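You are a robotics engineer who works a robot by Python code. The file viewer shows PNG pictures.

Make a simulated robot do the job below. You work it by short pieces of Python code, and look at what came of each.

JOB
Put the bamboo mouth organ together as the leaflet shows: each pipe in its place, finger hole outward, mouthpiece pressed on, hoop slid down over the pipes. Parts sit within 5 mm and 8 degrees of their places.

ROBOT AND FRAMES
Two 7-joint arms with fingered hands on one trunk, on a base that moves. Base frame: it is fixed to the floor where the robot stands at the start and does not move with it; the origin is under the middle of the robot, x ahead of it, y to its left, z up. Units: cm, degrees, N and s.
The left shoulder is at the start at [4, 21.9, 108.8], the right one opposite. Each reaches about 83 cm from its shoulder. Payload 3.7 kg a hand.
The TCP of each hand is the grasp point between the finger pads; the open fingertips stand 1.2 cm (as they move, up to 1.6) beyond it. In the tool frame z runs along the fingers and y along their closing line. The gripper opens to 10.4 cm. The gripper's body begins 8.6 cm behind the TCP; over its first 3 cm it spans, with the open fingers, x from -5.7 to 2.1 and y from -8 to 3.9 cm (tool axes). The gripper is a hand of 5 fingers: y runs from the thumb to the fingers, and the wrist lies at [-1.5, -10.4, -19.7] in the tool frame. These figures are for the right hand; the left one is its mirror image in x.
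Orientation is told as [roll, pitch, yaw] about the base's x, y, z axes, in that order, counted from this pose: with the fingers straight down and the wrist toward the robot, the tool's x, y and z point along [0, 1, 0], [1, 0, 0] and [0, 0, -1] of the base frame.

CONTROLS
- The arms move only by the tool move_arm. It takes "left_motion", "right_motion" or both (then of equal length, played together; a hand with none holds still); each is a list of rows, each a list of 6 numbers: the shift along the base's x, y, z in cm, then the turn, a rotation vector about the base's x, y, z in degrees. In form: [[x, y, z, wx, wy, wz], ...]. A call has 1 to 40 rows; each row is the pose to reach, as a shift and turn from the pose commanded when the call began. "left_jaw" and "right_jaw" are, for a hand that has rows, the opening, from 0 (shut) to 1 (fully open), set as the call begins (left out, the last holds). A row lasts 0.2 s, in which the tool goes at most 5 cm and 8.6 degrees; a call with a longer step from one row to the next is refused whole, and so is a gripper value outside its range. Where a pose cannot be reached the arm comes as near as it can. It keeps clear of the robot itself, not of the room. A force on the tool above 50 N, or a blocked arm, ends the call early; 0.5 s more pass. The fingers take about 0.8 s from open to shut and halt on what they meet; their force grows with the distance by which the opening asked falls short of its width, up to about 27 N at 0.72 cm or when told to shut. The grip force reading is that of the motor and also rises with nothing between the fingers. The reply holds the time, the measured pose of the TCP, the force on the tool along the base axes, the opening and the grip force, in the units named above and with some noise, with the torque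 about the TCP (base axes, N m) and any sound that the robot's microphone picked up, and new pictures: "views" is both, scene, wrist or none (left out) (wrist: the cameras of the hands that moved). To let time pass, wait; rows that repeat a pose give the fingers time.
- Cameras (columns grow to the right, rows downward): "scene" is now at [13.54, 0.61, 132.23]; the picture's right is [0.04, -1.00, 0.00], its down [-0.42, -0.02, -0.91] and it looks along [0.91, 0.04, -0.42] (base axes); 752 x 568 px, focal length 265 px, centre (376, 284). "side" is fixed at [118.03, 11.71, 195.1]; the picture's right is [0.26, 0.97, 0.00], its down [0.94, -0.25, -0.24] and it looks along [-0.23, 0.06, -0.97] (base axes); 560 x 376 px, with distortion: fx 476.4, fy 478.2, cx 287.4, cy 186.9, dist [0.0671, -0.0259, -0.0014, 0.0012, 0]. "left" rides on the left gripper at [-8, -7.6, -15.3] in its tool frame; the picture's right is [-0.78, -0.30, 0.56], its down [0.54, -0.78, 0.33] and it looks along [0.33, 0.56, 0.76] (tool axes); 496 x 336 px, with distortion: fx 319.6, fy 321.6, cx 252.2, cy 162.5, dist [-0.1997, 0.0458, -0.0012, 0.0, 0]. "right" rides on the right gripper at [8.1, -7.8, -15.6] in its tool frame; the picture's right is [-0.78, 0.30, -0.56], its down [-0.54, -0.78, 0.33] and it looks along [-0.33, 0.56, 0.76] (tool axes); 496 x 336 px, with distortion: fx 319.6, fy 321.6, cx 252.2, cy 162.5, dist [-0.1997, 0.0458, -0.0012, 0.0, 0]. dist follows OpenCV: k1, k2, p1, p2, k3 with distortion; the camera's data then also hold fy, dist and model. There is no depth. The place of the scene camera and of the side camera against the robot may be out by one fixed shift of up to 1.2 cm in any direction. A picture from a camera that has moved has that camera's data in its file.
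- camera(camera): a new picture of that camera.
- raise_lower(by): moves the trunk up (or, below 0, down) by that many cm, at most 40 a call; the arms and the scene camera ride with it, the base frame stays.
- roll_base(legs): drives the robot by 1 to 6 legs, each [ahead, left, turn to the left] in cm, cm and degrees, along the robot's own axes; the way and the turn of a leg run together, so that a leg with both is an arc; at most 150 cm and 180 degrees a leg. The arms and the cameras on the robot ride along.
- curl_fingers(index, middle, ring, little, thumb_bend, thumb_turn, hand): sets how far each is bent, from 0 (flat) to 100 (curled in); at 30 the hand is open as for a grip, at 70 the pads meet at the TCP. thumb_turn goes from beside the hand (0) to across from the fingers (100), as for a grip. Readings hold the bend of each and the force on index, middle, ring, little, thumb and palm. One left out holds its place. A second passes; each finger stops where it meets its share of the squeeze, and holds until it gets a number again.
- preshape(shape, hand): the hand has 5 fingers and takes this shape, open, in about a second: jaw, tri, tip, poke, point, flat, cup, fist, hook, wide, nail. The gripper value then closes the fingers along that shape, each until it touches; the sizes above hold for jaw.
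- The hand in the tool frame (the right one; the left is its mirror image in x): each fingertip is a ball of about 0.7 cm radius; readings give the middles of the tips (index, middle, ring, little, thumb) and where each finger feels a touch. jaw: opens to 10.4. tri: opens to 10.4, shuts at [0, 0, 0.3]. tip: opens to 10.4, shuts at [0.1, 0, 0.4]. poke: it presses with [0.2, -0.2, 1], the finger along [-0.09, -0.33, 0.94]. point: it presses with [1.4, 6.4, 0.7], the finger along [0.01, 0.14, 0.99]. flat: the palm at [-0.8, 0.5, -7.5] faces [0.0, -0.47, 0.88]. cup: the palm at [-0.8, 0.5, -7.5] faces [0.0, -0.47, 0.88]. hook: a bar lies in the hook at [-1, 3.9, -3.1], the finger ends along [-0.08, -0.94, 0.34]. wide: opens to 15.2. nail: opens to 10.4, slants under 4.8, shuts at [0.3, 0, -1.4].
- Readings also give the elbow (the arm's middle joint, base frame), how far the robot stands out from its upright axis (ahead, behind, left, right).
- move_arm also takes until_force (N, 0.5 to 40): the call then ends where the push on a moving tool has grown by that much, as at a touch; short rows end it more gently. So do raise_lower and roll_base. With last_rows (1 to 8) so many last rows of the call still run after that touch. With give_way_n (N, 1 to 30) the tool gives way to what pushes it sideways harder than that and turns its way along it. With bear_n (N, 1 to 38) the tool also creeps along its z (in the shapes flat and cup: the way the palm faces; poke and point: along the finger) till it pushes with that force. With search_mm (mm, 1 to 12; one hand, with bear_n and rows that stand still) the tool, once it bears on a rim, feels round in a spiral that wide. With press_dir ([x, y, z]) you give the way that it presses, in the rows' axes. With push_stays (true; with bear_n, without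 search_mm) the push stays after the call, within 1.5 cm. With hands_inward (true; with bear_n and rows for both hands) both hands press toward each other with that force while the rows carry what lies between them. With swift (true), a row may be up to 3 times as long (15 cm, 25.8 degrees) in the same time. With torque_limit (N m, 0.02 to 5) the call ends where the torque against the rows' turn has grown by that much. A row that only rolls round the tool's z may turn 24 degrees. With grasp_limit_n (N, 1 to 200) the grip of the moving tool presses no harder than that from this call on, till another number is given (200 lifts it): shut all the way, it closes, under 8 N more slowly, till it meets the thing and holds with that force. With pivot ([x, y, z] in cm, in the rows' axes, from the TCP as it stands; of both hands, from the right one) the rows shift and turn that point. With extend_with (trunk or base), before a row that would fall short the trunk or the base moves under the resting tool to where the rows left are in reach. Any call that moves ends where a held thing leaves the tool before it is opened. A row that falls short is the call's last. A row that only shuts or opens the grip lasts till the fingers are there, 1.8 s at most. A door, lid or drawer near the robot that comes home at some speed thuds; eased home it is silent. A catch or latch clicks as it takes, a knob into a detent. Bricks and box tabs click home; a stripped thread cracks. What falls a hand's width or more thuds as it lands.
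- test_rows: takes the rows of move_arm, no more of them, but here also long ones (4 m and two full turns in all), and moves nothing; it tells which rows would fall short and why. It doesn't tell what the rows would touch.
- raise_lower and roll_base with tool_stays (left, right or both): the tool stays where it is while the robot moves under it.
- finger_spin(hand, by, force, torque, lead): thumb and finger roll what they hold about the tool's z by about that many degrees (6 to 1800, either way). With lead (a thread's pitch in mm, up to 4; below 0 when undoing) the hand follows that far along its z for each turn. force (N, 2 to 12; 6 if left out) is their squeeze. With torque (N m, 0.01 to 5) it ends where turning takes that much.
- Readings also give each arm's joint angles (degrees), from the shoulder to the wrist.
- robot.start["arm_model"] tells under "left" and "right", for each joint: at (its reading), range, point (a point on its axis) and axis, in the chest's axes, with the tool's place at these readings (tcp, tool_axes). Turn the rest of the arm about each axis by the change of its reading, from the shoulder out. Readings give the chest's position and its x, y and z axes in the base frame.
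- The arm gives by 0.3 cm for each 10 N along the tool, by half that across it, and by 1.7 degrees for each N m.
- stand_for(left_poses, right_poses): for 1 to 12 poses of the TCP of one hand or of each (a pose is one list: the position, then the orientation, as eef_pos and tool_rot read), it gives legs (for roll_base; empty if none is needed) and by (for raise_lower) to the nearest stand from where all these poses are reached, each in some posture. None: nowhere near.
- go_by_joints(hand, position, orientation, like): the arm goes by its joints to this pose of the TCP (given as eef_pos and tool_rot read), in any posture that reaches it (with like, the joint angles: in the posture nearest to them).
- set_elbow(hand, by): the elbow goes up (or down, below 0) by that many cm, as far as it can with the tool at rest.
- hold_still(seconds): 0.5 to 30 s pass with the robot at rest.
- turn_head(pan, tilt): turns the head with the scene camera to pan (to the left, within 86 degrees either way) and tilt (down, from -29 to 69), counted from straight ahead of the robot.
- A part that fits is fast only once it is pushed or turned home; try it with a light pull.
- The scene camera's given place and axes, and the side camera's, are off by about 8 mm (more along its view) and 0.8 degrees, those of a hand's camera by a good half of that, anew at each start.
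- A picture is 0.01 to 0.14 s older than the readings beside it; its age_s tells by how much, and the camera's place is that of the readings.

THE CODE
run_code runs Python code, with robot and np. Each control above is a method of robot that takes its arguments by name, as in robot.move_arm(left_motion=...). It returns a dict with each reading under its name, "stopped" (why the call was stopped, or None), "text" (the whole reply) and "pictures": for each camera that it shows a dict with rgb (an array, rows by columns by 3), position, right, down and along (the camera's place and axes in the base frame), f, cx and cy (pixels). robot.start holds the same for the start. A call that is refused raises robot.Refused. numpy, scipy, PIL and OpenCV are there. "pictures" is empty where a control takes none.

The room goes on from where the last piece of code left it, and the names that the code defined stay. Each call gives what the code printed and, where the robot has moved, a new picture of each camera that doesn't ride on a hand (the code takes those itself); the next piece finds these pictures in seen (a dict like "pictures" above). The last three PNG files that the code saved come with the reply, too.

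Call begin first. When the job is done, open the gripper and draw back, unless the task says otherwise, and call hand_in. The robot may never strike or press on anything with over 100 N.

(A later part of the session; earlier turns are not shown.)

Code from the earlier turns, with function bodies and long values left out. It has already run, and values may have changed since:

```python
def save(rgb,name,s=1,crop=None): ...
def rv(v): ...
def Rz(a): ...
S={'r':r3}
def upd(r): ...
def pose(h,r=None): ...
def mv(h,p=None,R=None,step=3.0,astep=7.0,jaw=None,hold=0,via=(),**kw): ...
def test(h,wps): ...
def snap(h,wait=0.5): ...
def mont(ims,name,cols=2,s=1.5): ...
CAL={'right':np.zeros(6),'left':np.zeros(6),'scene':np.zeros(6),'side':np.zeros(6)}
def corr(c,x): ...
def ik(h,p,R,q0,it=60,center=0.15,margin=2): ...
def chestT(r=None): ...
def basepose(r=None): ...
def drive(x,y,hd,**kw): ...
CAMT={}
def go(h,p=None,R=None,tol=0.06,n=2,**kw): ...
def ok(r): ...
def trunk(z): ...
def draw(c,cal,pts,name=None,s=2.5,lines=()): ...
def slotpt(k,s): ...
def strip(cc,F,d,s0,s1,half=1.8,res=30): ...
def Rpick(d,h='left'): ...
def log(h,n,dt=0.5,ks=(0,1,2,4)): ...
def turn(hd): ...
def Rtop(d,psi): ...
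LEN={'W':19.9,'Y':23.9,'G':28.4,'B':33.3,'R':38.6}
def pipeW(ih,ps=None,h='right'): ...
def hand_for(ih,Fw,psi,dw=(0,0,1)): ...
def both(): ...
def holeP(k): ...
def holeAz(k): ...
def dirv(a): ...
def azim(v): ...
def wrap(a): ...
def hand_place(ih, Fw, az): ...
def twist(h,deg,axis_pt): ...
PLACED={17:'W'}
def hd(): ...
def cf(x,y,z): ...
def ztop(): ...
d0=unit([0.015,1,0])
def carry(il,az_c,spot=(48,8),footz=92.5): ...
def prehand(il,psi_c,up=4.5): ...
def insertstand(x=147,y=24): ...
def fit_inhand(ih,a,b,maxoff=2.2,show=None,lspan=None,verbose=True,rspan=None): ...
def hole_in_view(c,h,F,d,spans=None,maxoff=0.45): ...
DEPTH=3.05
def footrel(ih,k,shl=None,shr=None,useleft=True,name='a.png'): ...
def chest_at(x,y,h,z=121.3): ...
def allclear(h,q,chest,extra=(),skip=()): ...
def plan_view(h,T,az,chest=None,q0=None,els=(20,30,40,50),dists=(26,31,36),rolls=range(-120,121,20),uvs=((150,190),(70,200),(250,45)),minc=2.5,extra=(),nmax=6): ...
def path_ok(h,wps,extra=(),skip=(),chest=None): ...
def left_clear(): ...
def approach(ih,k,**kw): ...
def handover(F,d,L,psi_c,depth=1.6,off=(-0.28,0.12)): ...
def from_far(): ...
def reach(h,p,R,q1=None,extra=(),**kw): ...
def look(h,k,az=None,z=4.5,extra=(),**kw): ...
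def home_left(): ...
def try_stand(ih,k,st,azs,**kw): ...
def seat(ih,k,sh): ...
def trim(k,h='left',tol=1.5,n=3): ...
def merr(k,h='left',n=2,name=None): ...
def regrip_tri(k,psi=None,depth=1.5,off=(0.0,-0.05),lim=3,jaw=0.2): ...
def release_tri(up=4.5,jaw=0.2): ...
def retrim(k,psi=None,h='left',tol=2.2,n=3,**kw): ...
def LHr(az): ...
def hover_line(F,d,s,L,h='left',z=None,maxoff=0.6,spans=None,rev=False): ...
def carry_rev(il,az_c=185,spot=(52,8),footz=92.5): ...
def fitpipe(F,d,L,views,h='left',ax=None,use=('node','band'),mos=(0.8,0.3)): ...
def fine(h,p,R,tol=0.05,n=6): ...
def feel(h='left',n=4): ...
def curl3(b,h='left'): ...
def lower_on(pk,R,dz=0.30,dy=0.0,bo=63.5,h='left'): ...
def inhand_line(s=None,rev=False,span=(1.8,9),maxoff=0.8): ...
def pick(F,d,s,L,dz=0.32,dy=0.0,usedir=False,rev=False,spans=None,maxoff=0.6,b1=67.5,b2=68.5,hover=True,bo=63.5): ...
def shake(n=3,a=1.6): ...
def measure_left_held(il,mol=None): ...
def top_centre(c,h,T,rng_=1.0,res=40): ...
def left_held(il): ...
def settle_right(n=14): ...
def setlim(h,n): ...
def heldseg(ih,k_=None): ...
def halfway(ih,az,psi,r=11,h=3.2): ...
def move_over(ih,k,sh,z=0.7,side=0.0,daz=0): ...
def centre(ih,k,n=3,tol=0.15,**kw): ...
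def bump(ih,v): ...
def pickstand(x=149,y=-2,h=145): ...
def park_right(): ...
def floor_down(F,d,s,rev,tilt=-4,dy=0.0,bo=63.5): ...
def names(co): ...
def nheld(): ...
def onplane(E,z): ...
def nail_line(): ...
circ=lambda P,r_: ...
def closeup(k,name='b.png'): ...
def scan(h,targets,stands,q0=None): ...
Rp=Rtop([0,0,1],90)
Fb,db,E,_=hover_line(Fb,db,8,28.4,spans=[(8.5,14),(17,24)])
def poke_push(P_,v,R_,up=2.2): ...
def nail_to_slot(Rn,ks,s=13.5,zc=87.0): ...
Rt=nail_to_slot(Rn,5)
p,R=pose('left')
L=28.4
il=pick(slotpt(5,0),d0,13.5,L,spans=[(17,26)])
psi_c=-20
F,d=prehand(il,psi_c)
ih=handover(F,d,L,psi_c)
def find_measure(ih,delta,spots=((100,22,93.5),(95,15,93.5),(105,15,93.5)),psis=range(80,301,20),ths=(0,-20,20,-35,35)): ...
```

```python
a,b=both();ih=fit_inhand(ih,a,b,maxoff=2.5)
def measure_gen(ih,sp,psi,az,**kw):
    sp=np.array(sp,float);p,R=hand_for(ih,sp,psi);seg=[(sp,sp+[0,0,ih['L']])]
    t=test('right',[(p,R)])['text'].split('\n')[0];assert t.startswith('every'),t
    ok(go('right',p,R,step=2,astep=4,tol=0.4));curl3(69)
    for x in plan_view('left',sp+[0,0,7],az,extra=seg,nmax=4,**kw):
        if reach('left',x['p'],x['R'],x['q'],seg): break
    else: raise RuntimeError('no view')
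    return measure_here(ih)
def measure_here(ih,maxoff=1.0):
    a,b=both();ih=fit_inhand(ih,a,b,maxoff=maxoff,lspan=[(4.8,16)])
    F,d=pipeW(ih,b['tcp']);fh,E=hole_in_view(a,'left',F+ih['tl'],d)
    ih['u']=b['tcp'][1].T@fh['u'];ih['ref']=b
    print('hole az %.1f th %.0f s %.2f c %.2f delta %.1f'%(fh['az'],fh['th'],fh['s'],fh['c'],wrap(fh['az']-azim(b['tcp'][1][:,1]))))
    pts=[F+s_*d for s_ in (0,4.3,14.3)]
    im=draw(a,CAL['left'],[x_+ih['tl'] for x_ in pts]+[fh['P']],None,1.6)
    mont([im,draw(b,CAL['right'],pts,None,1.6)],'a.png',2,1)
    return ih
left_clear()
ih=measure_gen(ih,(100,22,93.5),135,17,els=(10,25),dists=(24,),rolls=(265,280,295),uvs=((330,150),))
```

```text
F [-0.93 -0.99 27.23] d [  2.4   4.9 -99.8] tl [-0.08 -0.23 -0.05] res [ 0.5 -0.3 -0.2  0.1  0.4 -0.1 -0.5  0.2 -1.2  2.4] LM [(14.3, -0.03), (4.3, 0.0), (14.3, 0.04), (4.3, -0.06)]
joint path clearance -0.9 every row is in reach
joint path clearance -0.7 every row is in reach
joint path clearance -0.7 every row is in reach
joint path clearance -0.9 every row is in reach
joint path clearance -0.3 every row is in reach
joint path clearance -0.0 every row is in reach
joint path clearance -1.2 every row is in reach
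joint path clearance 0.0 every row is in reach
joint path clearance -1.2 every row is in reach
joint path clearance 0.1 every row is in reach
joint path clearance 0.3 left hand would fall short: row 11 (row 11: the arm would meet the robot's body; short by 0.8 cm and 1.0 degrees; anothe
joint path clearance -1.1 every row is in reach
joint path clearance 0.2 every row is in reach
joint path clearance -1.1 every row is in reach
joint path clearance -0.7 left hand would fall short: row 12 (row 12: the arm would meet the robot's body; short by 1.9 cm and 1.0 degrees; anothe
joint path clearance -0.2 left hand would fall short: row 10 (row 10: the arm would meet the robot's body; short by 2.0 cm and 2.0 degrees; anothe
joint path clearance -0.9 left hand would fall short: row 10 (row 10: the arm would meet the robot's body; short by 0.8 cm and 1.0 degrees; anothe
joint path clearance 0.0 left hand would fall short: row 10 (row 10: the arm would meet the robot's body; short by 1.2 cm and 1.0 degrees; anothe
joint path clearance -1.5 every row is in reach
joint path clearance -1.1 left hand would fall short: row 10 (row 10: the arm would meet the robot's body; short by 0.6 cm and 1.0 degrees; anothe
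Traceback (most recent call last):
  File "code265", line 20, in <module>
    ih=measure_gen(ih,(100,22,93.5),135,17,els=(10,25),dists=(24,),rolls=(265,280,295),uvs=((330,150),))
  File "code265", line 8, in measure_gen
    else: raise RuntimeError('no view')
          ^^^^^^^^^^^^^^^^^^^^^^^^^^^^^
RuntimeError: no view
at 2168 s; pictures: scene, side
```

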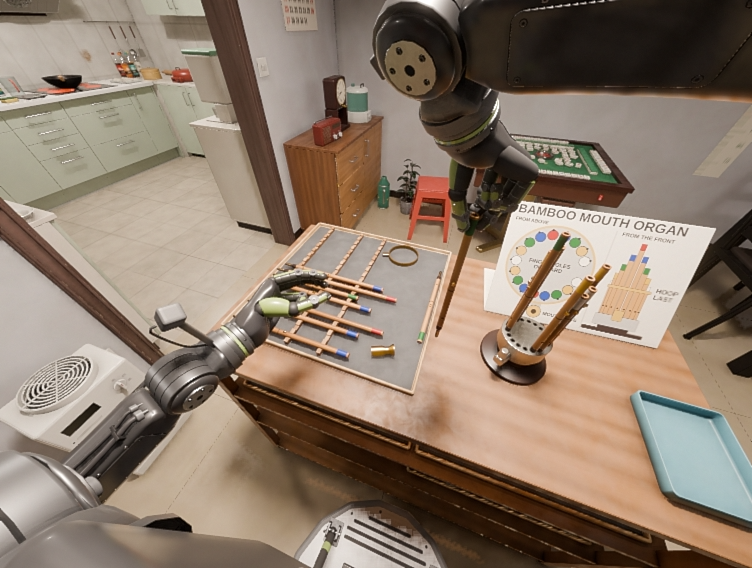

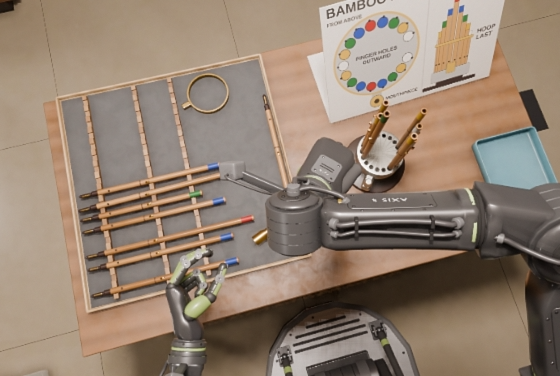

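```python
sc_=robot.camera(camera='scene')['pictures']['scene'];b=snap('right');F,d=pipeW(ih,b['tcp'])
print(CAL.keys())
cs=corr(sc_,CAL['scene']) if 'scene' in CAL else sc_
im,n_,v_,D_=strip(cs,F,d,0,20,2.5,40);print(azim(cs['position']-F),azim(n_))
im2,n2,v2,D2=strip(corr(b,CAL['right']),F,d,4,24,2.5,40);print(azim(corr(b,CAL['right'])['position']-F),azim(n2))
mont([im,im2],'a.png',1,1.5)
```

```text
dict_keys(['right', 'left', 'scene', 'side'])
356.6069858041275 266.50044949064807
273.0381466261214 183.31880322739008
at 2169 s; pictures: scene, side, a.png
```

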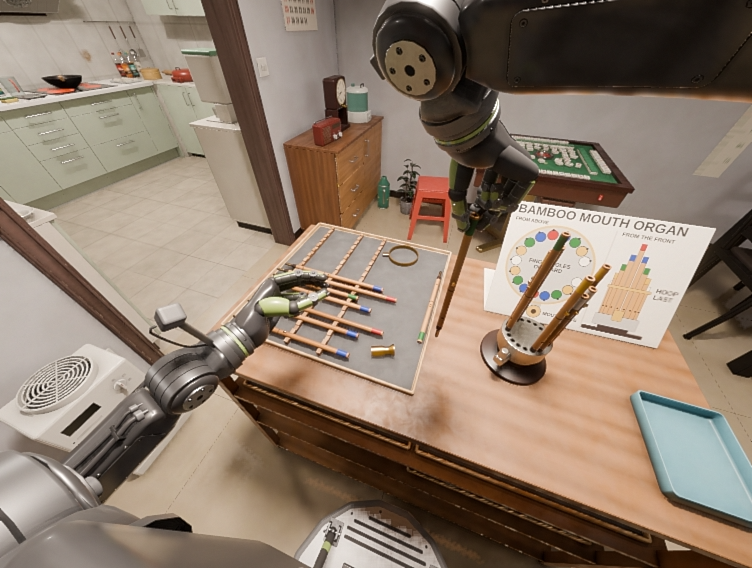

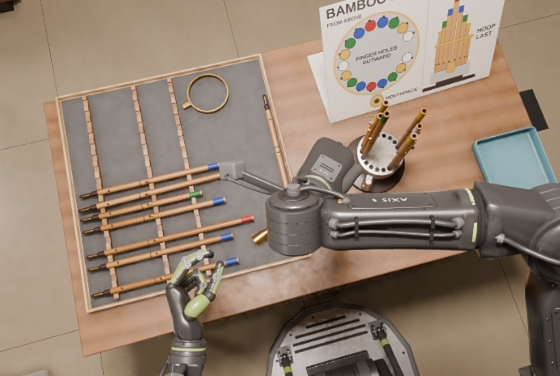

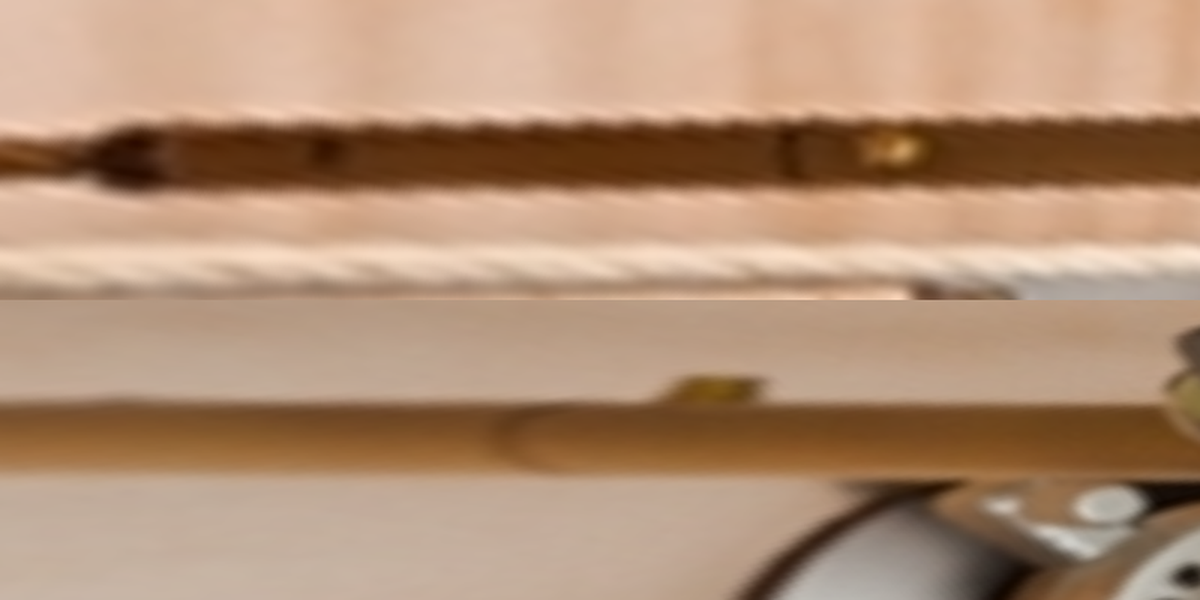

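```python
p,R=b['tcp'];k=3
ih['ureal']=R.T@dirv(4);TW=47;ih['u']=R.T@dirv(4+TW)
ps_=hand_place(ih,holeP(k),holeAz(k));print('psi',azim(ps_[1][:,1]),'cam az',azim(ps_[0]+ps_[1]@CAMT['right'][0]-holeP(k)))
for st in ((147,24,180),(148,28,170),(147,32,180)):
    try_stand(ih,k,st,(236,244,292,298),els=(24,32),dists=(28,33),rolls=range(120,221,20),uvs=((160,170),))
```

```text
psi 196.69515186472708 cam az 335.20225672694806
(147, 24, 180) right [(np.float64(0.0), 41, 93), (np.float64(0.0), 37, 78)]
    236 []
    244 [(24, 33, (160, 170), 160, 25, 3.7), (24, 33, (160, 170), 180, 21, 3.3), (32, 33, (160, 170), 180, 28, 3.8)]
    292 [(32, 33, (160, 170), 220, 30, 2.5), (32, 33, (160, 170), 200, 25, 3.1), (24, 33, (160, 170), 180, 16, 3.0)]
    298 [(32, 33, (160, 170), 220, 31, 2.6), (32, 33, (160, 170), 200, 18, 3.2), (24, 33, (160, 170), 180, 9, 3.2)]
(148, 28, 170) right [(np.float64(0.0), 44, 79), (np.float64(0.0), 40, 64)]
    236 [(32, 33, (160, 170), 180, 22, 4.1), (32, 33, (160, 170), 160, 19, 3.0)]
    244 [(24, 33, (160, 170), 160, 29, 3.7), (24, 33, (160, 170), 180, 31, 3.3), (24, 33, (160, 170), 140, 24, 2.7)]
    292 [(32, 33, (160, 170), 220, 25, 2.5), (24, 33, (160, 170), 180, 20, 3.0), (32, 33, (160, 170), 200, 22, 3.1)]
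    298 [(32, 33, (160, 170), 220, 21, 2.6), (24, 33, (160, 170), 180, 15, 3.2), (32, 33, (160, 170), 200, 19, 3.2)]
(147, 32, 180) right [(np.float64(0.0), 41, 93), (np.float64(0.0), 37, 81)]
    236 []
    244 [(24, 33, (160, 170), 160, 21, 3.7), (24, 33, (160, 170), 180, 24, 3.3), (32, 33, (160, 170), 180, 28, 3.8)]
    292 [(32, 33, (160, 170), 220, 29, 2.5), (32, 33, (160, 170), 200, 20, 3.1), (24, 33, (160, 170), 180, 19, 3.0)]
    298 [(32, 33, (160, 170), 220, 25, 2.6), (24, 33, (160, 170), 180, 19, 3.2), (32, 33, (160, 170), 200, 22, 3.2)]
at 2169 s; pictures: none, as the robot has not moved
```

```python
approach(ih,k)
drive(147.8,27,172,tool_stays='right');print(basepose());log('right',1,ks=(0,1,4))
x=look('left',k,239,z=2.5,extra=heldseg(ih,k),els=(24,32),dists=(31,33),rolls=range(140,201,20),uvs=((160,170),))
ih,rel,sh=footrel(ih,k)
```

```text
seat clearance {'pipes': 1.4, 'chest': 19.7, 'leaflet': 24.4, 'table': 30.0}
path 5.9 12.783925869257345 every row is in reach
2178.8 ff [2.7, 3.9, 0.0, 0.1, 4.5, 0.1] b [69, 67, 100, 100, 68, 100] tips [[0.85, 0.39], [1.09, 0.38], [-0.87, 0.24]] touch [[0.08, 0.47, 0.31], [-0.82, 0.7, 0.46], [-0.24, -0.38, 0.34]] g 5.2 o 0.26
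[147.32  26.88 172.  ]
2182.0 ff [2.6, 3.9, 0.0, 0.0, 4.6, 0.0] b [69, 66, 100, 100, 68, 100] tips [[0.85, 0.39], [1.09, 0.38], [-0.87, 0.24]] touch [[0.07, 0.35, 0.43], [-0.76, 0.7, 0.5], [-0.28, -0.45, 0.29]] g 5.3 o 0.26
path clearance 3.9 margin 2
look left 3 239 24 33 (160, 170) 160 [66.8, 10.1, -30.6, 35.0, 85.9, -103.3, 107.3]
rel [-0.59  2.6   2.47] moved [0.49 0.33] shl [-0.38 -0.79] 6 shr [-0.15  0.11] 9 peg -0.26 sc 10.0 lean [-0.84 -0.73]
at 2188 s; pictures: scene, side, a.png
```

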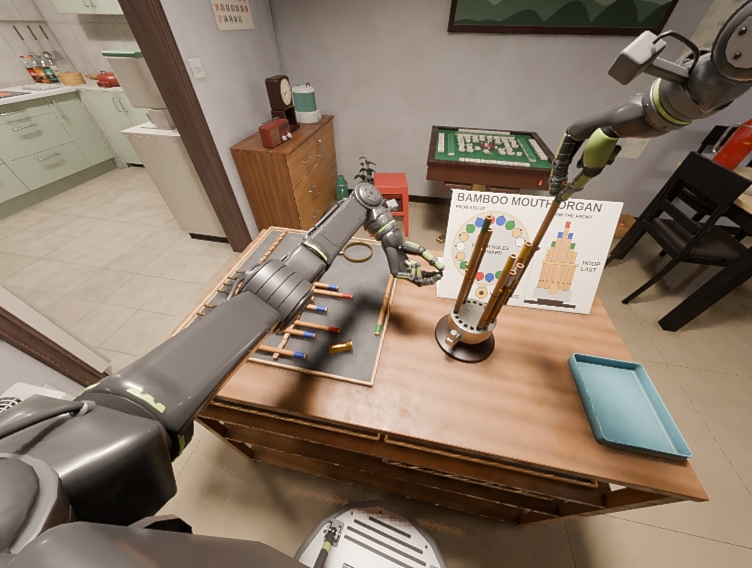

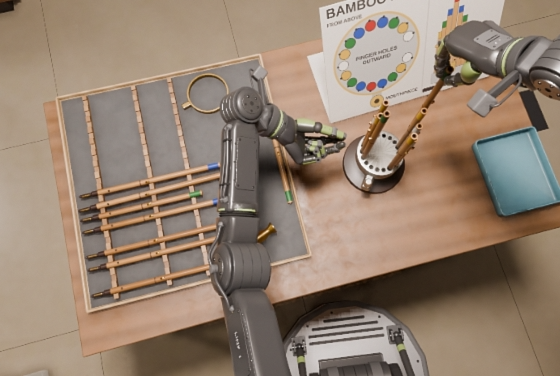

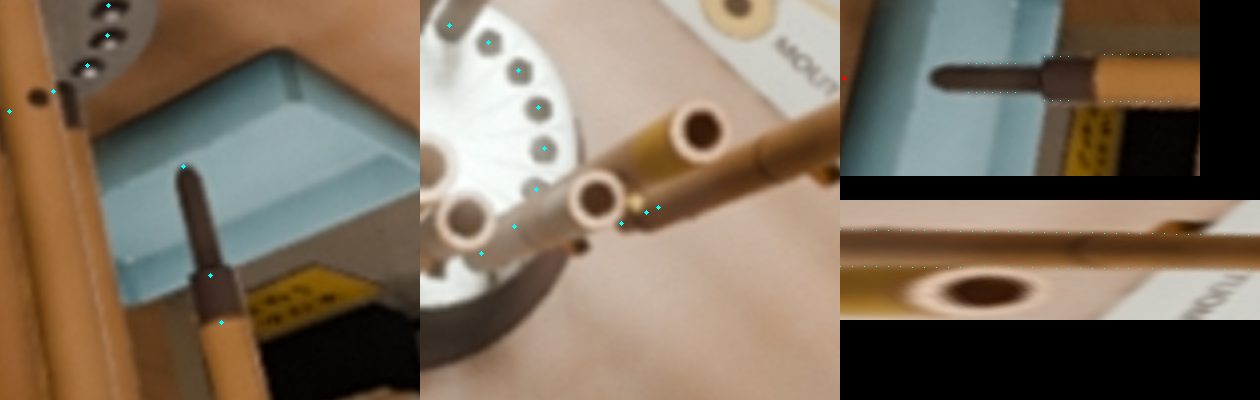

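```python
move_over(ih,k,sh,z=0.7,side=0.6)
ih,rel,sh=centre(ih,k,tol=0.12)
closeup(k)
```

```text
rel [-0.15 -0.07  0.67] moved [ 0.26 -0.02] shl [-0.38 -0.74] 5 shr [-0.06  0.07] 8 peg -0.21 sc 11.3 lean [-0.17  0.09]
rel [0.02 0.11 0.53] moved [-0.11  0.1 ] shl [-0.36 -0.73] 5 shr [-0.21  0.1 ] 8 peg 0.13 sc 11.8 lean [-0.   -0.24]
at 2193 s; pictures: scene, side, a.png, b.png
```

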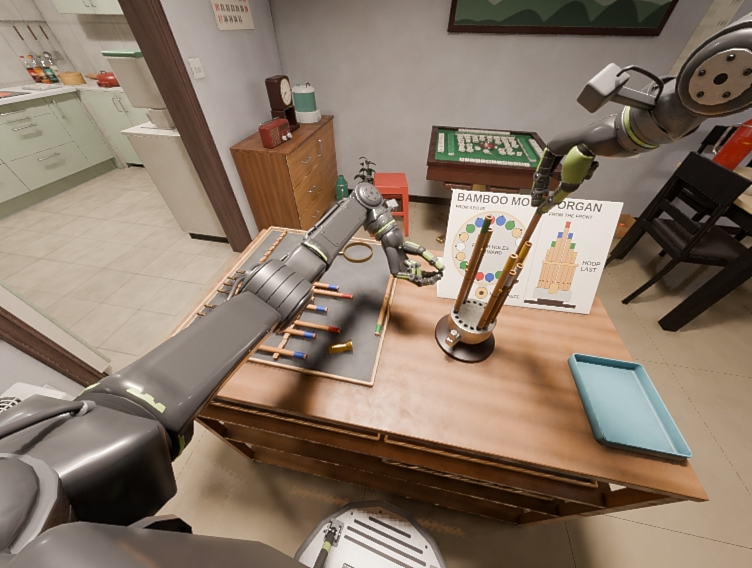

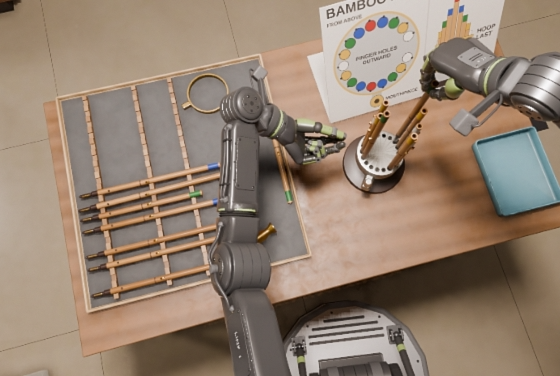

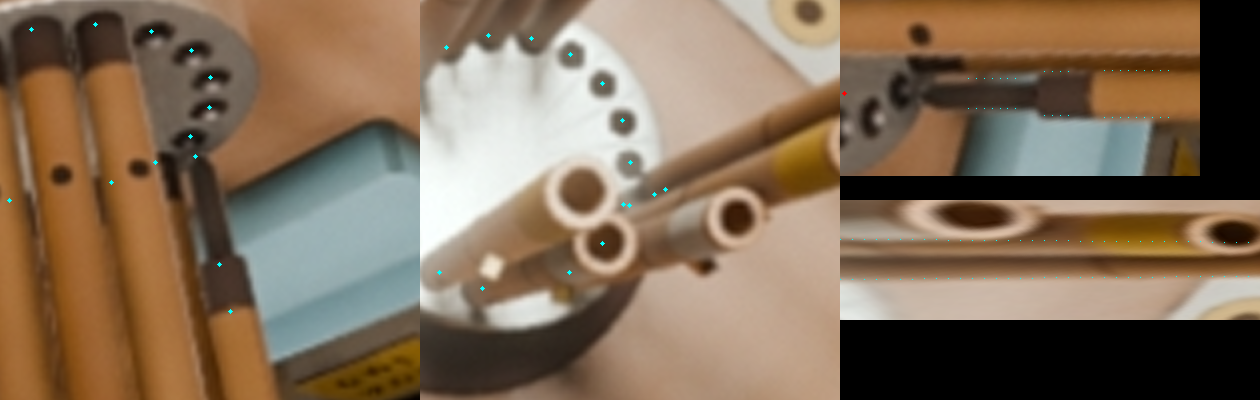

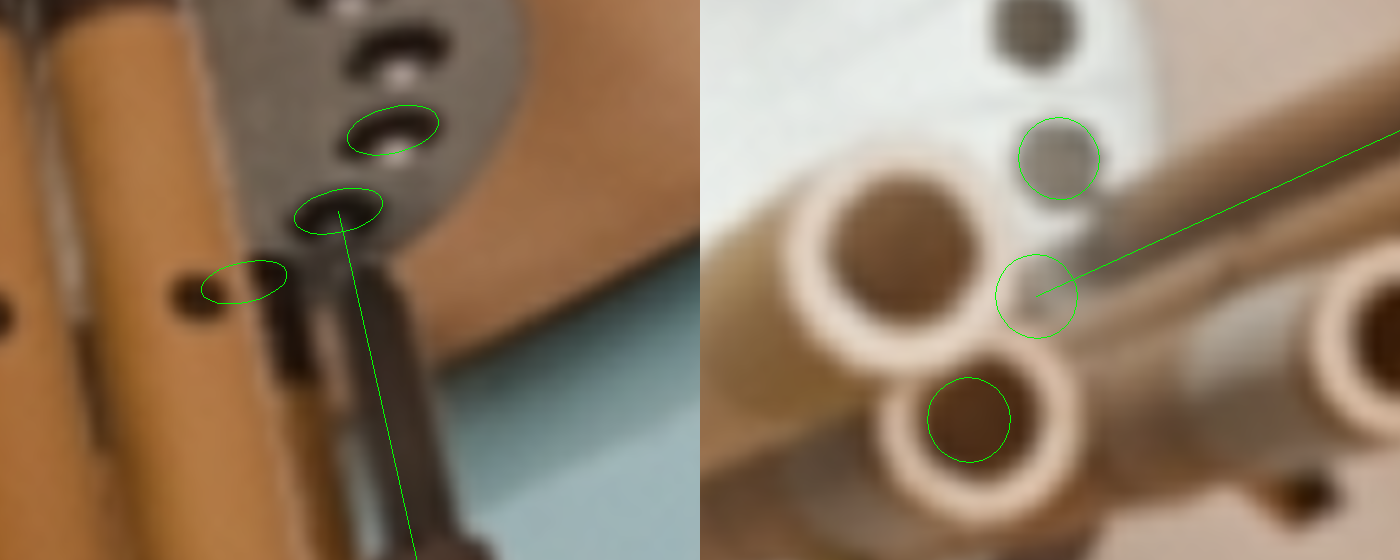

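```python
def nudge(v,n=1):
    upd(robot.move_arm(right_motion=[[float(v[0])*(i+1)/3,float(v[1])*(i+1)/3,float(v[2])*(i+1)/3,0,0,0] for i in (0,1,2,2)],until_force=2.5));print(S['r']['stopped'],pipeW(ih)[0]-holeP(k))
nudge([0.10,-0.07,-0.35]);closeup(k)
```

```text
None [-0.02  0.08  0.17]
at 2195 s; pictures: scene, side, b.png
```

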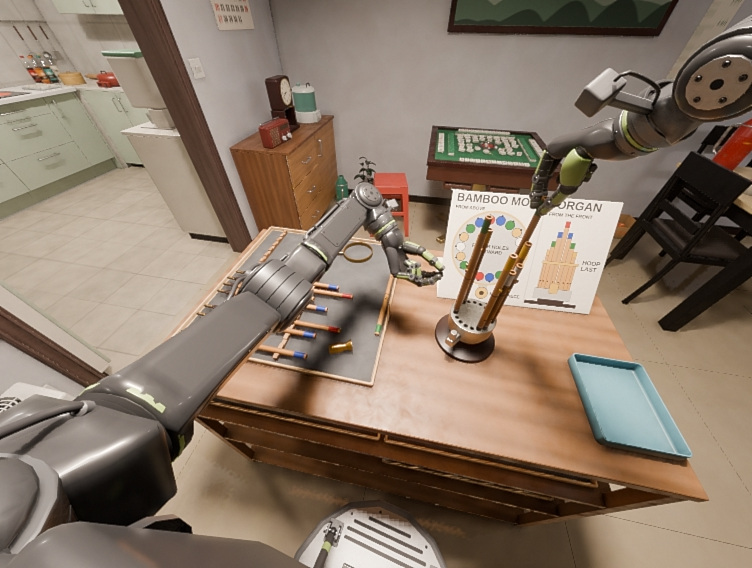

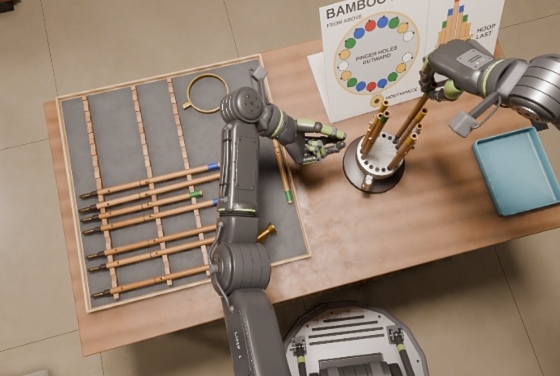

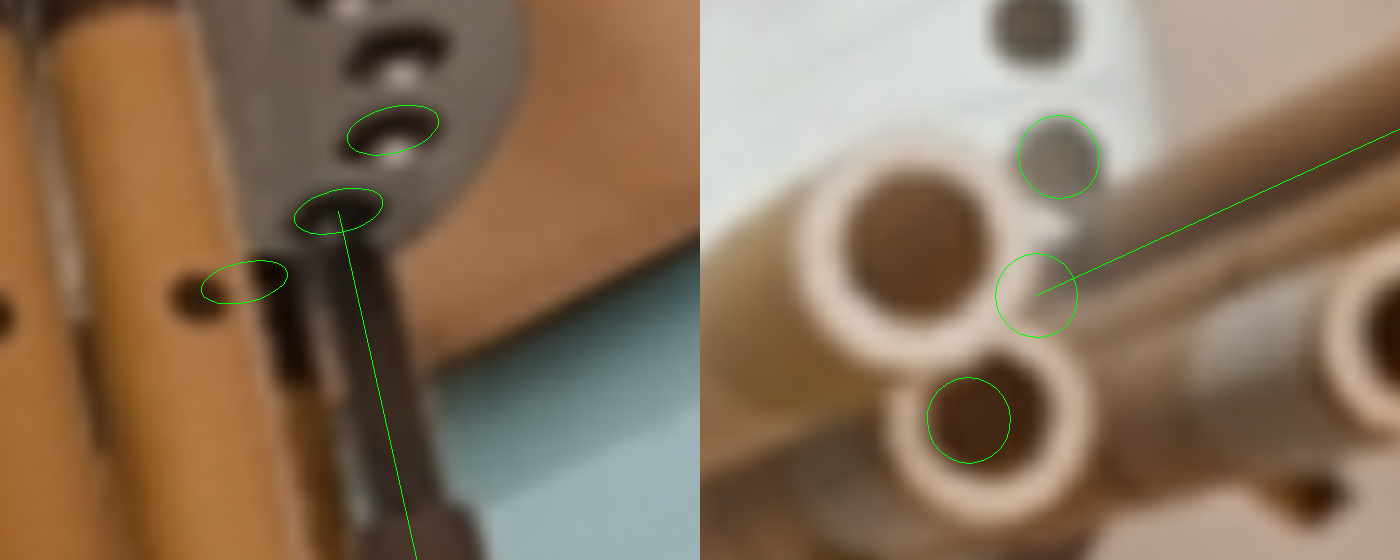

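```python
def sink(dz=-1.1,n=7,f=2.0):
    r=upd(robot.move_arm(right_motion=[[0,0,dz*(i+1)/n,0,0,0] for i in range(n)]+[[0,0,dz,0,0,0]],until_force=f));print(r['stopped'],pipeW(ih)[0]-holeP(k),r['right_finger forces']);return r
r=sink()
if not r['stopped']:
    r=seat(ih,k,sh);log('right',1,ks=(0,1,4))
closeup(k)
```

```text
None [-0.    0.03 -0.87] [2.5, 4.0, 0.1, 0.0, 4.5, 0.1]
foot [-0.07  0.15 -2.34] F [0.1, -0.3, 0.4] ff [2.5, 4.0, 0.0, 0.0, 4.5, 0.0]
STOPPED stopped in row 7 (right hand): the force on the tool changed by as much as was asked; the commanded pose now lies on the row's line, as far along as the tool got
foot [-0.16  0.22 -3.12] F [-0.3, -0.4, 1.9] ff [2.7, 4.0, 0.0, 0.1, 4.8, 0.0]
2201.4 ff [2.8, 4.1, 0.0, 0.0, 4.8, 0.1] b [69, 66, 100, 100, 68, 100] tips [[0.85, 0.39], [1.09, 0.38], [-0.87, 0.24]] touch [[0.14, 0.41, 0.42], [-0.75, 0.8, 0.42], [-0.18, -0.42, 0.21]] g 5.7 o 0.3
at 2202 s; pictures: scene, side, b.png
```

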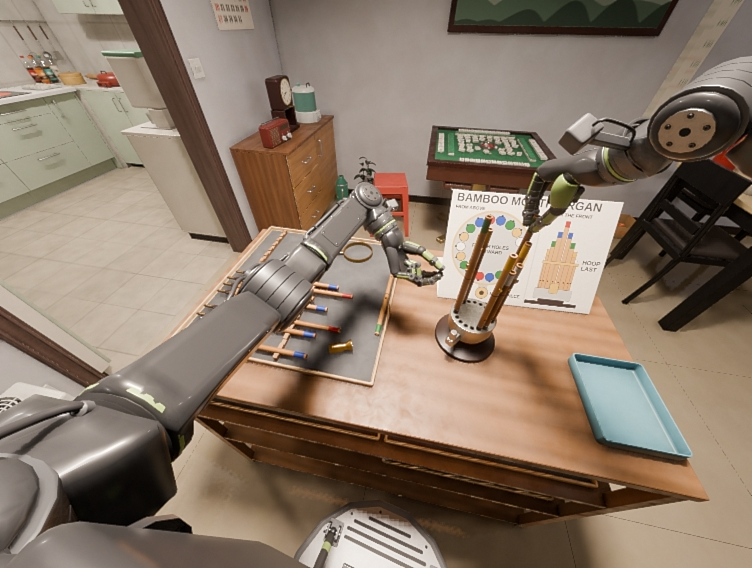

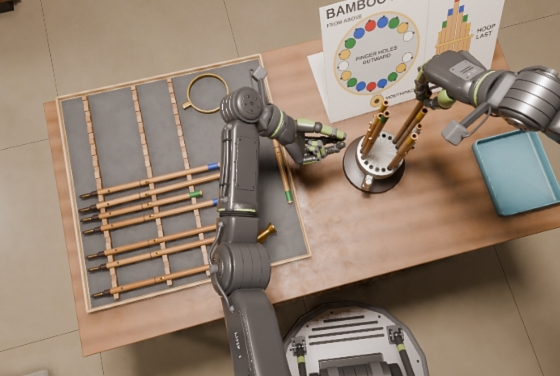

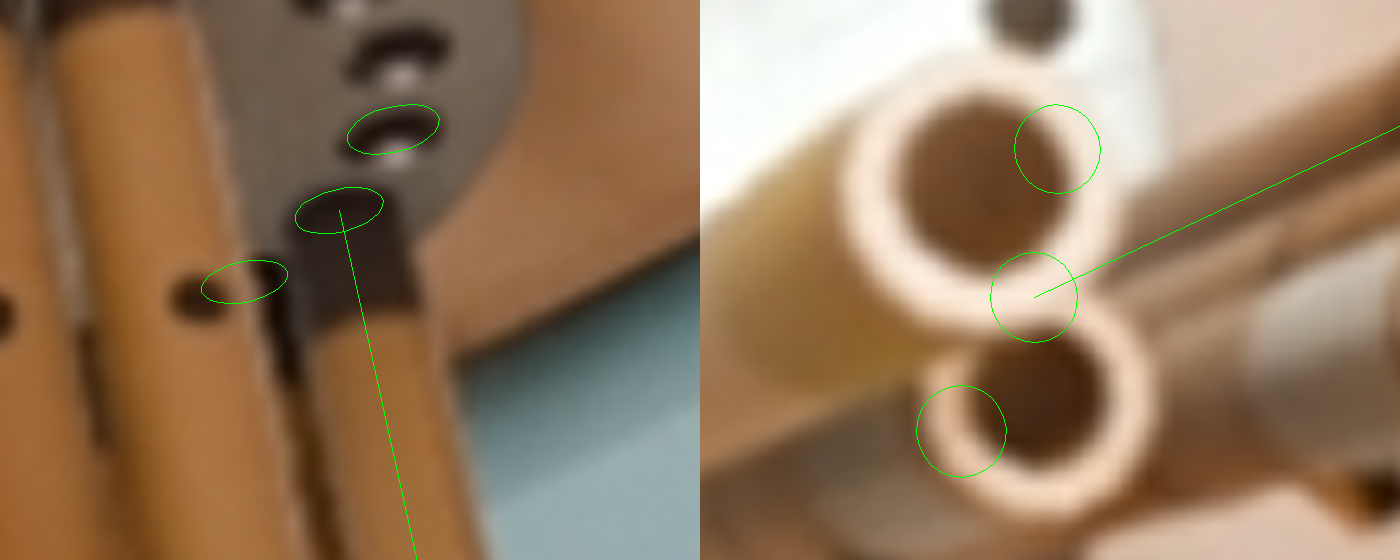

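```python
PLACED[3]='G'
nudge([0,0,0.06])
p,R=pose('right');c_=np.array([holeP(k)[0],holeP(k)[1],p[2]])
wps=[(c_+Rz(t_)@(p-c_),Rz(t_)@R) for t_ in (12,24,36,TW)]
print(test('right',wps)['text'].split('\n')[0])
ok(mv('right',*wps[-1],via=wps[:-1],astep=3,hold=1));log('right',1,ks=(0,1,4))
release_tri(4.5,0.2)
RV=dict(z=4.5,els=(15,25,35),dists=(24,28,32),rolls=range(-80,41,20),uvs=((150,190),(230,70)))
for st in ((147.3,27,172),(147,24,180),(148,35,200),(149,45,220)):
    for az in (112,100,90):
        o_=plan_view('right',holeP(k)+[0,0,4.5],az,chest=chest_at(*st),nmax=2,**{kk:v for kk,v in RV.items() if kk!='z'})
        print(st,az,[(x['el'],x['dist'],x['uv'],x['roll'],int(x['mg']),round(float(x['c']),1)) for x in o_])
```

```text
None [-0.12  0.4  -3.02]
every row is in reach
2207.8 ff [2.7, 3.9, 0.0, 0.1, 4.7, 0.0] b [69, 66, 100, 100, 68, 100] tips [[0.85, 0.39], [1.09, 0.38], [-0.87, 0.24]] touch [[0.1, 0.37, 0.42], [-0.87, 0.81, 0.37], [-0.29, -0.38, 0.28]] g 5.7 o 0.3
(147.3, 27, 172) 112 []
(147.3, 27, 172) 100 []
(147.3, 27, 172) 90 [(35, 28, (230, 70), -80, 10, 3.3)]
(147, 24, 180) 112 []
(147, 24, 180) 100 []
(147, 24, 180) 90 [(25, 24, (230, 70), -60, 16, 4.1), (35, 24, (230, 70), -60, 26, 3.2)]
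(148, 35, 200) 112 [(25, 24, (230, 70), -60, 16, 4.1), (35, 24, (230, 70), -60, 22, 3.2)]
(148, 35, 200) 100 [(15, 24, (230, 70), -60, 24, 5.1), (25, 24, (230, 70), -40, 23, 4.6)]
(148, 35, 200) 90 [(15, 24, (230, 70), -40, 33, 4.4), (25, 24, (230, 70), -40, 36, 4.8)]
(149, 45, 220) 112 [(25, 24, (230, 70), -40, 26, 4.3), (15, 24, (230, 70), -60, 22, 5.0)]
(149, 45, 220) 100 [(25, 24, (230, 70), -20, 31, 3.9), (25, 24, (230, 70), 0, 28, 3.5)]
(149, 45, 220) 90 [(15, 24, (230, 70), 20, 24, 3.0), (15, 24, (230, 70), 40, 27, 2.6)]
at 2212 s; pictures: scene, side
```

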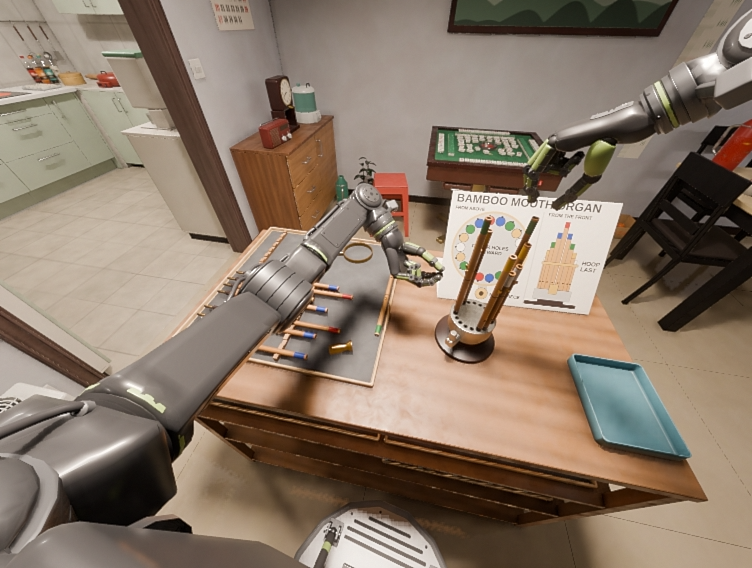

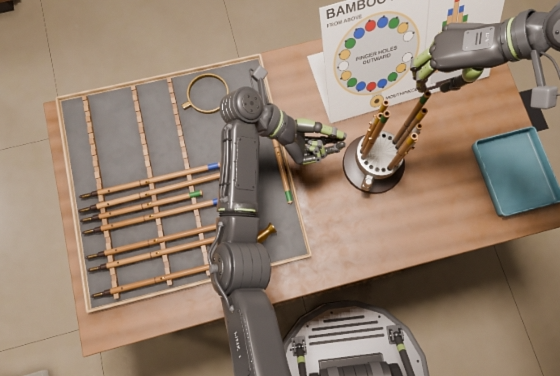

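```python
left_clear();home_left()
p,R=pose('right');ok(mv('right',p+[3,5,2],R))
drive(148,35,203,tool_stays='right');print(basepose())
x=look('right',k,108,**RV)
e=merr(k,'right',name='b.png')
```

```text
path clearance 11.4 margin 3
[ 148.39   34.98 -156.6 ]
path clearance 2.1 margin 19
look right 3 108 25 24 (230, 70) -60 [76.5, 55.6, -75.0, 48.7, 135.9, -84.7, -153.4]
  err 3 [5.8 5.5]
at 2232 s; pictures: scene, side, b.png
```

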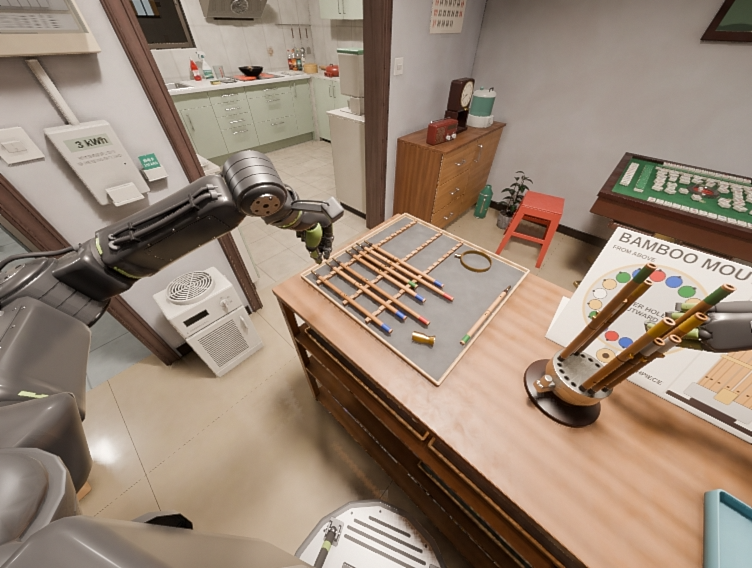

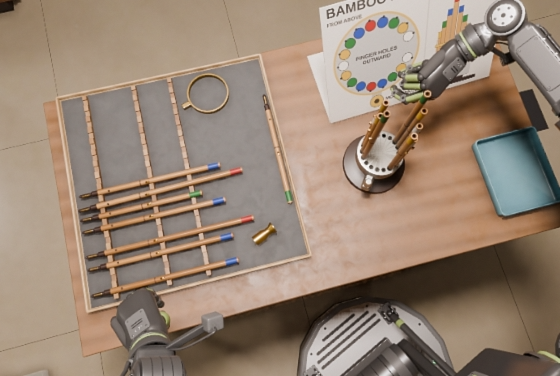

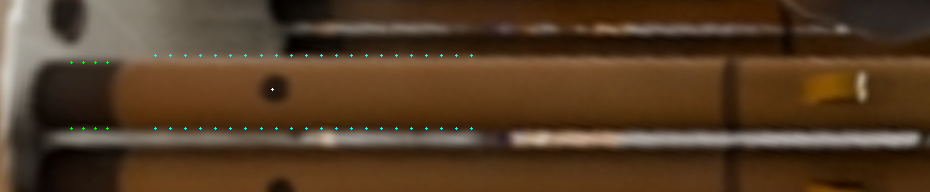

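```python
def openloop_trim(k,e,psi,view):
    pv,Rv=pose('right');qv=np.array(S['r']['right_joint angles'],float)
    top=holeP(k)+[0,0,LEN[PLACED[k]]-DEPTH];pre=np.array([top[0],top[1],max(top[2]+2.2,ztop()+2.8)])
    if not reach('right',pre,Rtop([0,0,1],psi),tol=0.3): raise RuntimeError('no path')
    regrip_tri(k,psi);twist('right',-e,holeP(k));release_tri(max(4.5,pre[2]-top[2]+2.2),0.2)
    if view:
        if not reach('right',pv,Rv,qv): raise RuntimeError('no path back')
        return merr(k,'right',name='b.png')
e=openloop_trim(3,5.6,215,True)
```

```text
joint path clearance -0.9 every row is in reach
joint path clearance 0.6 every row is in reach
joint path clearance -0.2 every row is in reach
joint path clearance 1.0 every row is in reach
joint path clearance 0.5 every row is in reach
Traceback (most recent call last):
  File "code274", line 9, in <module>
    e=openloop_trim(3,5.6,215,True)
  File "code274", line 4, in openloop_trim
    if not reach('right',pre,Rtop([0,0,1],psi),tol=0.3): raise RuntimeError('no path')
                                                         ^^^^^^^^^^^^^^^^^^^^^^^^^^^^^
RuntimeError: no path
at 2232 s; pictures: scene, side
```

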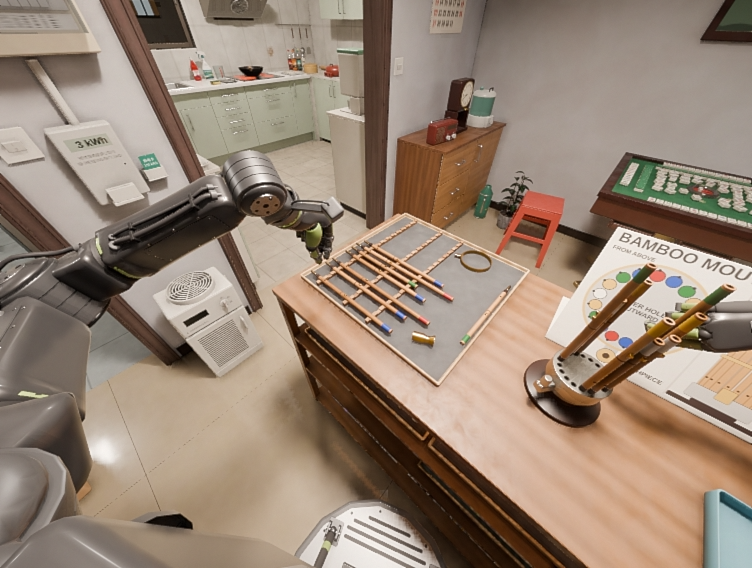

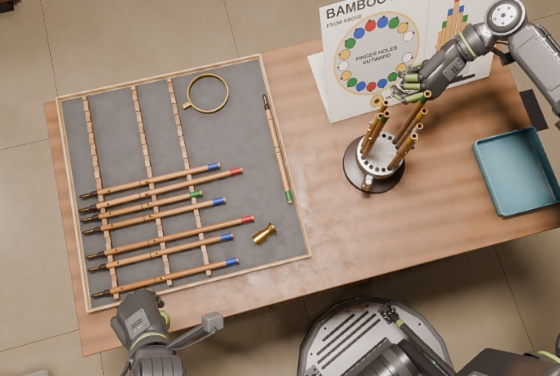

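```python
def openloop_trim(k,e,psi,view,out=6.0):
    pv,Rv=pose('right');qv=np.array(S['r']['right_joint angles'],float)
    top=holeP(k)+[0,0,LEN[PLACED[k]]-DEPTH];pre=np.array([top[0],top[1],max(top[2]+2.2,ztop()+2.8)]);Rr=Rtop([0,0,1],psi)
    mid=pre+out*dirv(holeAz(k)-25)+[0,0,2.5]
    if not reach('right',mid,Rr,tol=0.6): raise RuntimeError('no path')
    ok(go('right',pre,Rr,step=1.5,tol=0.3))
    regrip_tri(k,psi);twist('right',-e,holeP(k));release_tri(max(4.5,pre[2]-top[2]+2.2),0.2)
    if view:
        ok(go('right',mid,Rr,step=1.5,tol=1))
        if not reach('right',pv,Rv,qv): raise RuntimeError('no path back')
        return merr(k,'right',name='b.png')
e=openloop_trim(3,5.6,240,True)
```

```text
path clearance 3.4 margin 28
2243.7 ff [1.0, 1.3, 0.0, 0.0, 1.8, 0.0] b [70, 68, 98, 99, 66, 100] tips [[0.62, 0.37], [0.91, 0.44], [-1.23, 0.27]] touch [[0.4, 0.3, 0.39], [-0.66, 0.41, 0.39], [0.0, -0.61, 0.34]] g 3.1 o 0.71
path clearance 3.2 margin 20
  err 3 [-4.5 -4. ]
at 2255 s; pictures: scene, side, b.png
```

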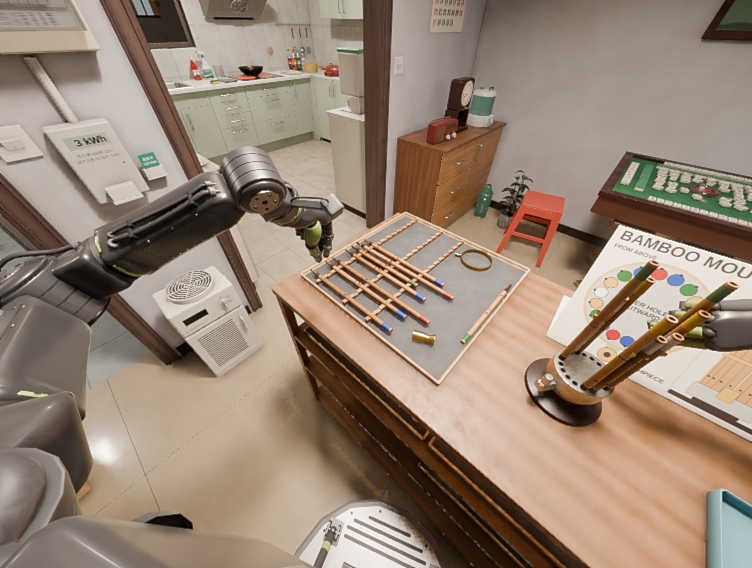

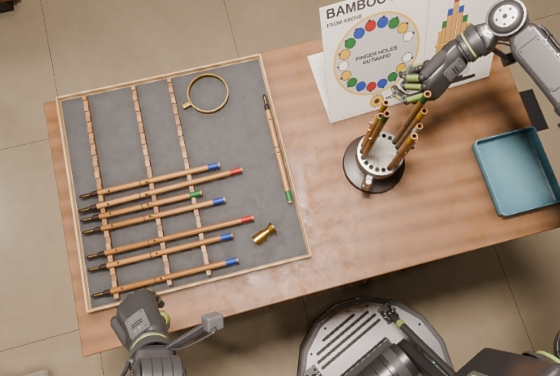

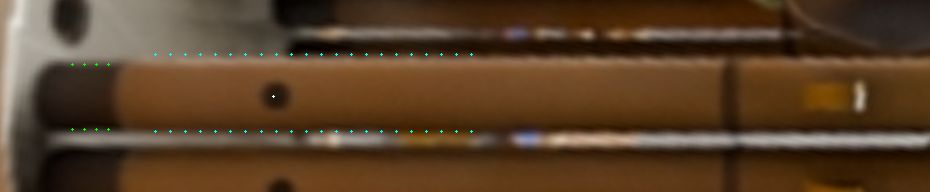

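```python
e=openloop_trim(3,-8.0,240,True)
```

```text
path clearance 3.4 margin 28
2268.9 ff [1.7, 2.2, 0.0, 0.1, 3.1, 0.0] b [68, 70, 98, 99, 67, 100] tips [[0.88, 0.38], [0.67, 0.4], [-1.24, 0.33]] touch [[0.41, 0.44, 0.43], [-0.43, 0.41, 0.36], [0.1, -0.61, 0.35]] g 2.8 o 0.58
path clearance 3.4 margin 21
  err 3 [0.3 0.6]
at 2281 s; pictures: scene, side, b.png
```

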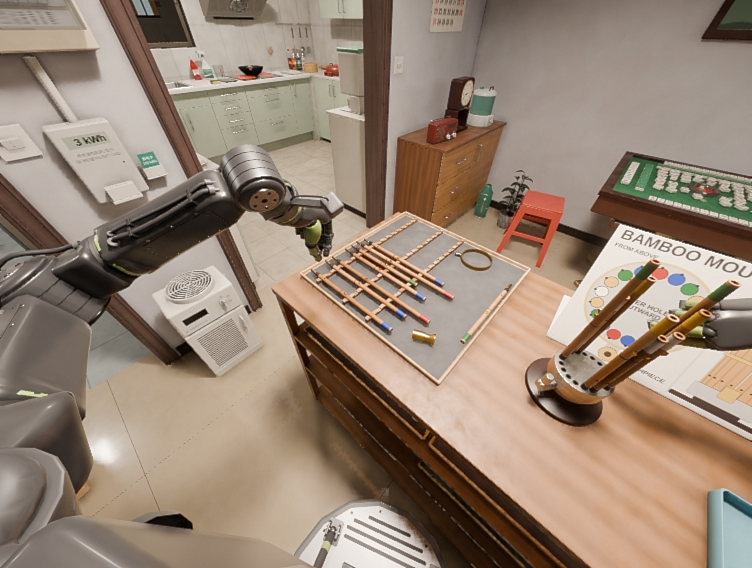

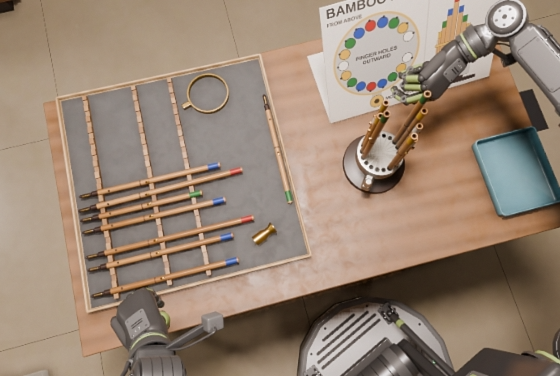

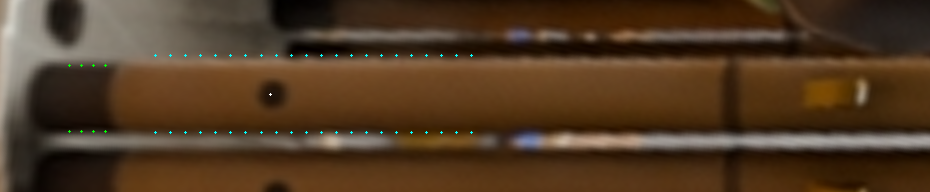

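```python
top=holeP(3)+[0,0,25.35]
assert reach('right',top+6*dirv(87)+[0,0,5.5],Rtop([0,0,1],240),tol=1)
park_right()
ok(go('left',cf(46,38,105),Rtop([0,0,1],hd()),tol=1.5))
pickstand(149.6,3,132);trunk(116);print(pose('left')[0])
upd(robot.preshape(shape='poke',hand='left'))
wps=[(np.array([86,14,95.]),Rtop([0,0,1],105)),(np.array([80.5,17,88.]),Rp)]
print(path_ok('left',wps)[:3],test('left',wps)['text'].split('\n')[0])
ok(go('left',*wps[-1],via=wps[:-1],step=2.5,tol=0.3))
Fb,db,E,c=hover_line(Fb,db,13.3,28.4,spans=[(16.8,27)]);print(Fb,db);save(c['rgb'],'a.png',2)
```

```text
path clearance 3.4 margin 27
path clearance 6.3 margin 20
[150.07   2.48 131.3 ]
[ 90.85  11.93 100.36]
(np.float64(-0.9), np.float64(34.332268363641305), np.float64(5.924938952681902e-06)) every row is in reach
hover: lateral [ 0.02 -0.01] w [0.55 0.59] axial 0.15 {'band': 0.18} dir [ 1.   -0.02  0.  ]
[67.63 19.23 83.3 ] [ 1.   -0.02  0.  ]
at 2305 s; pictures: scene, side, a.png
```

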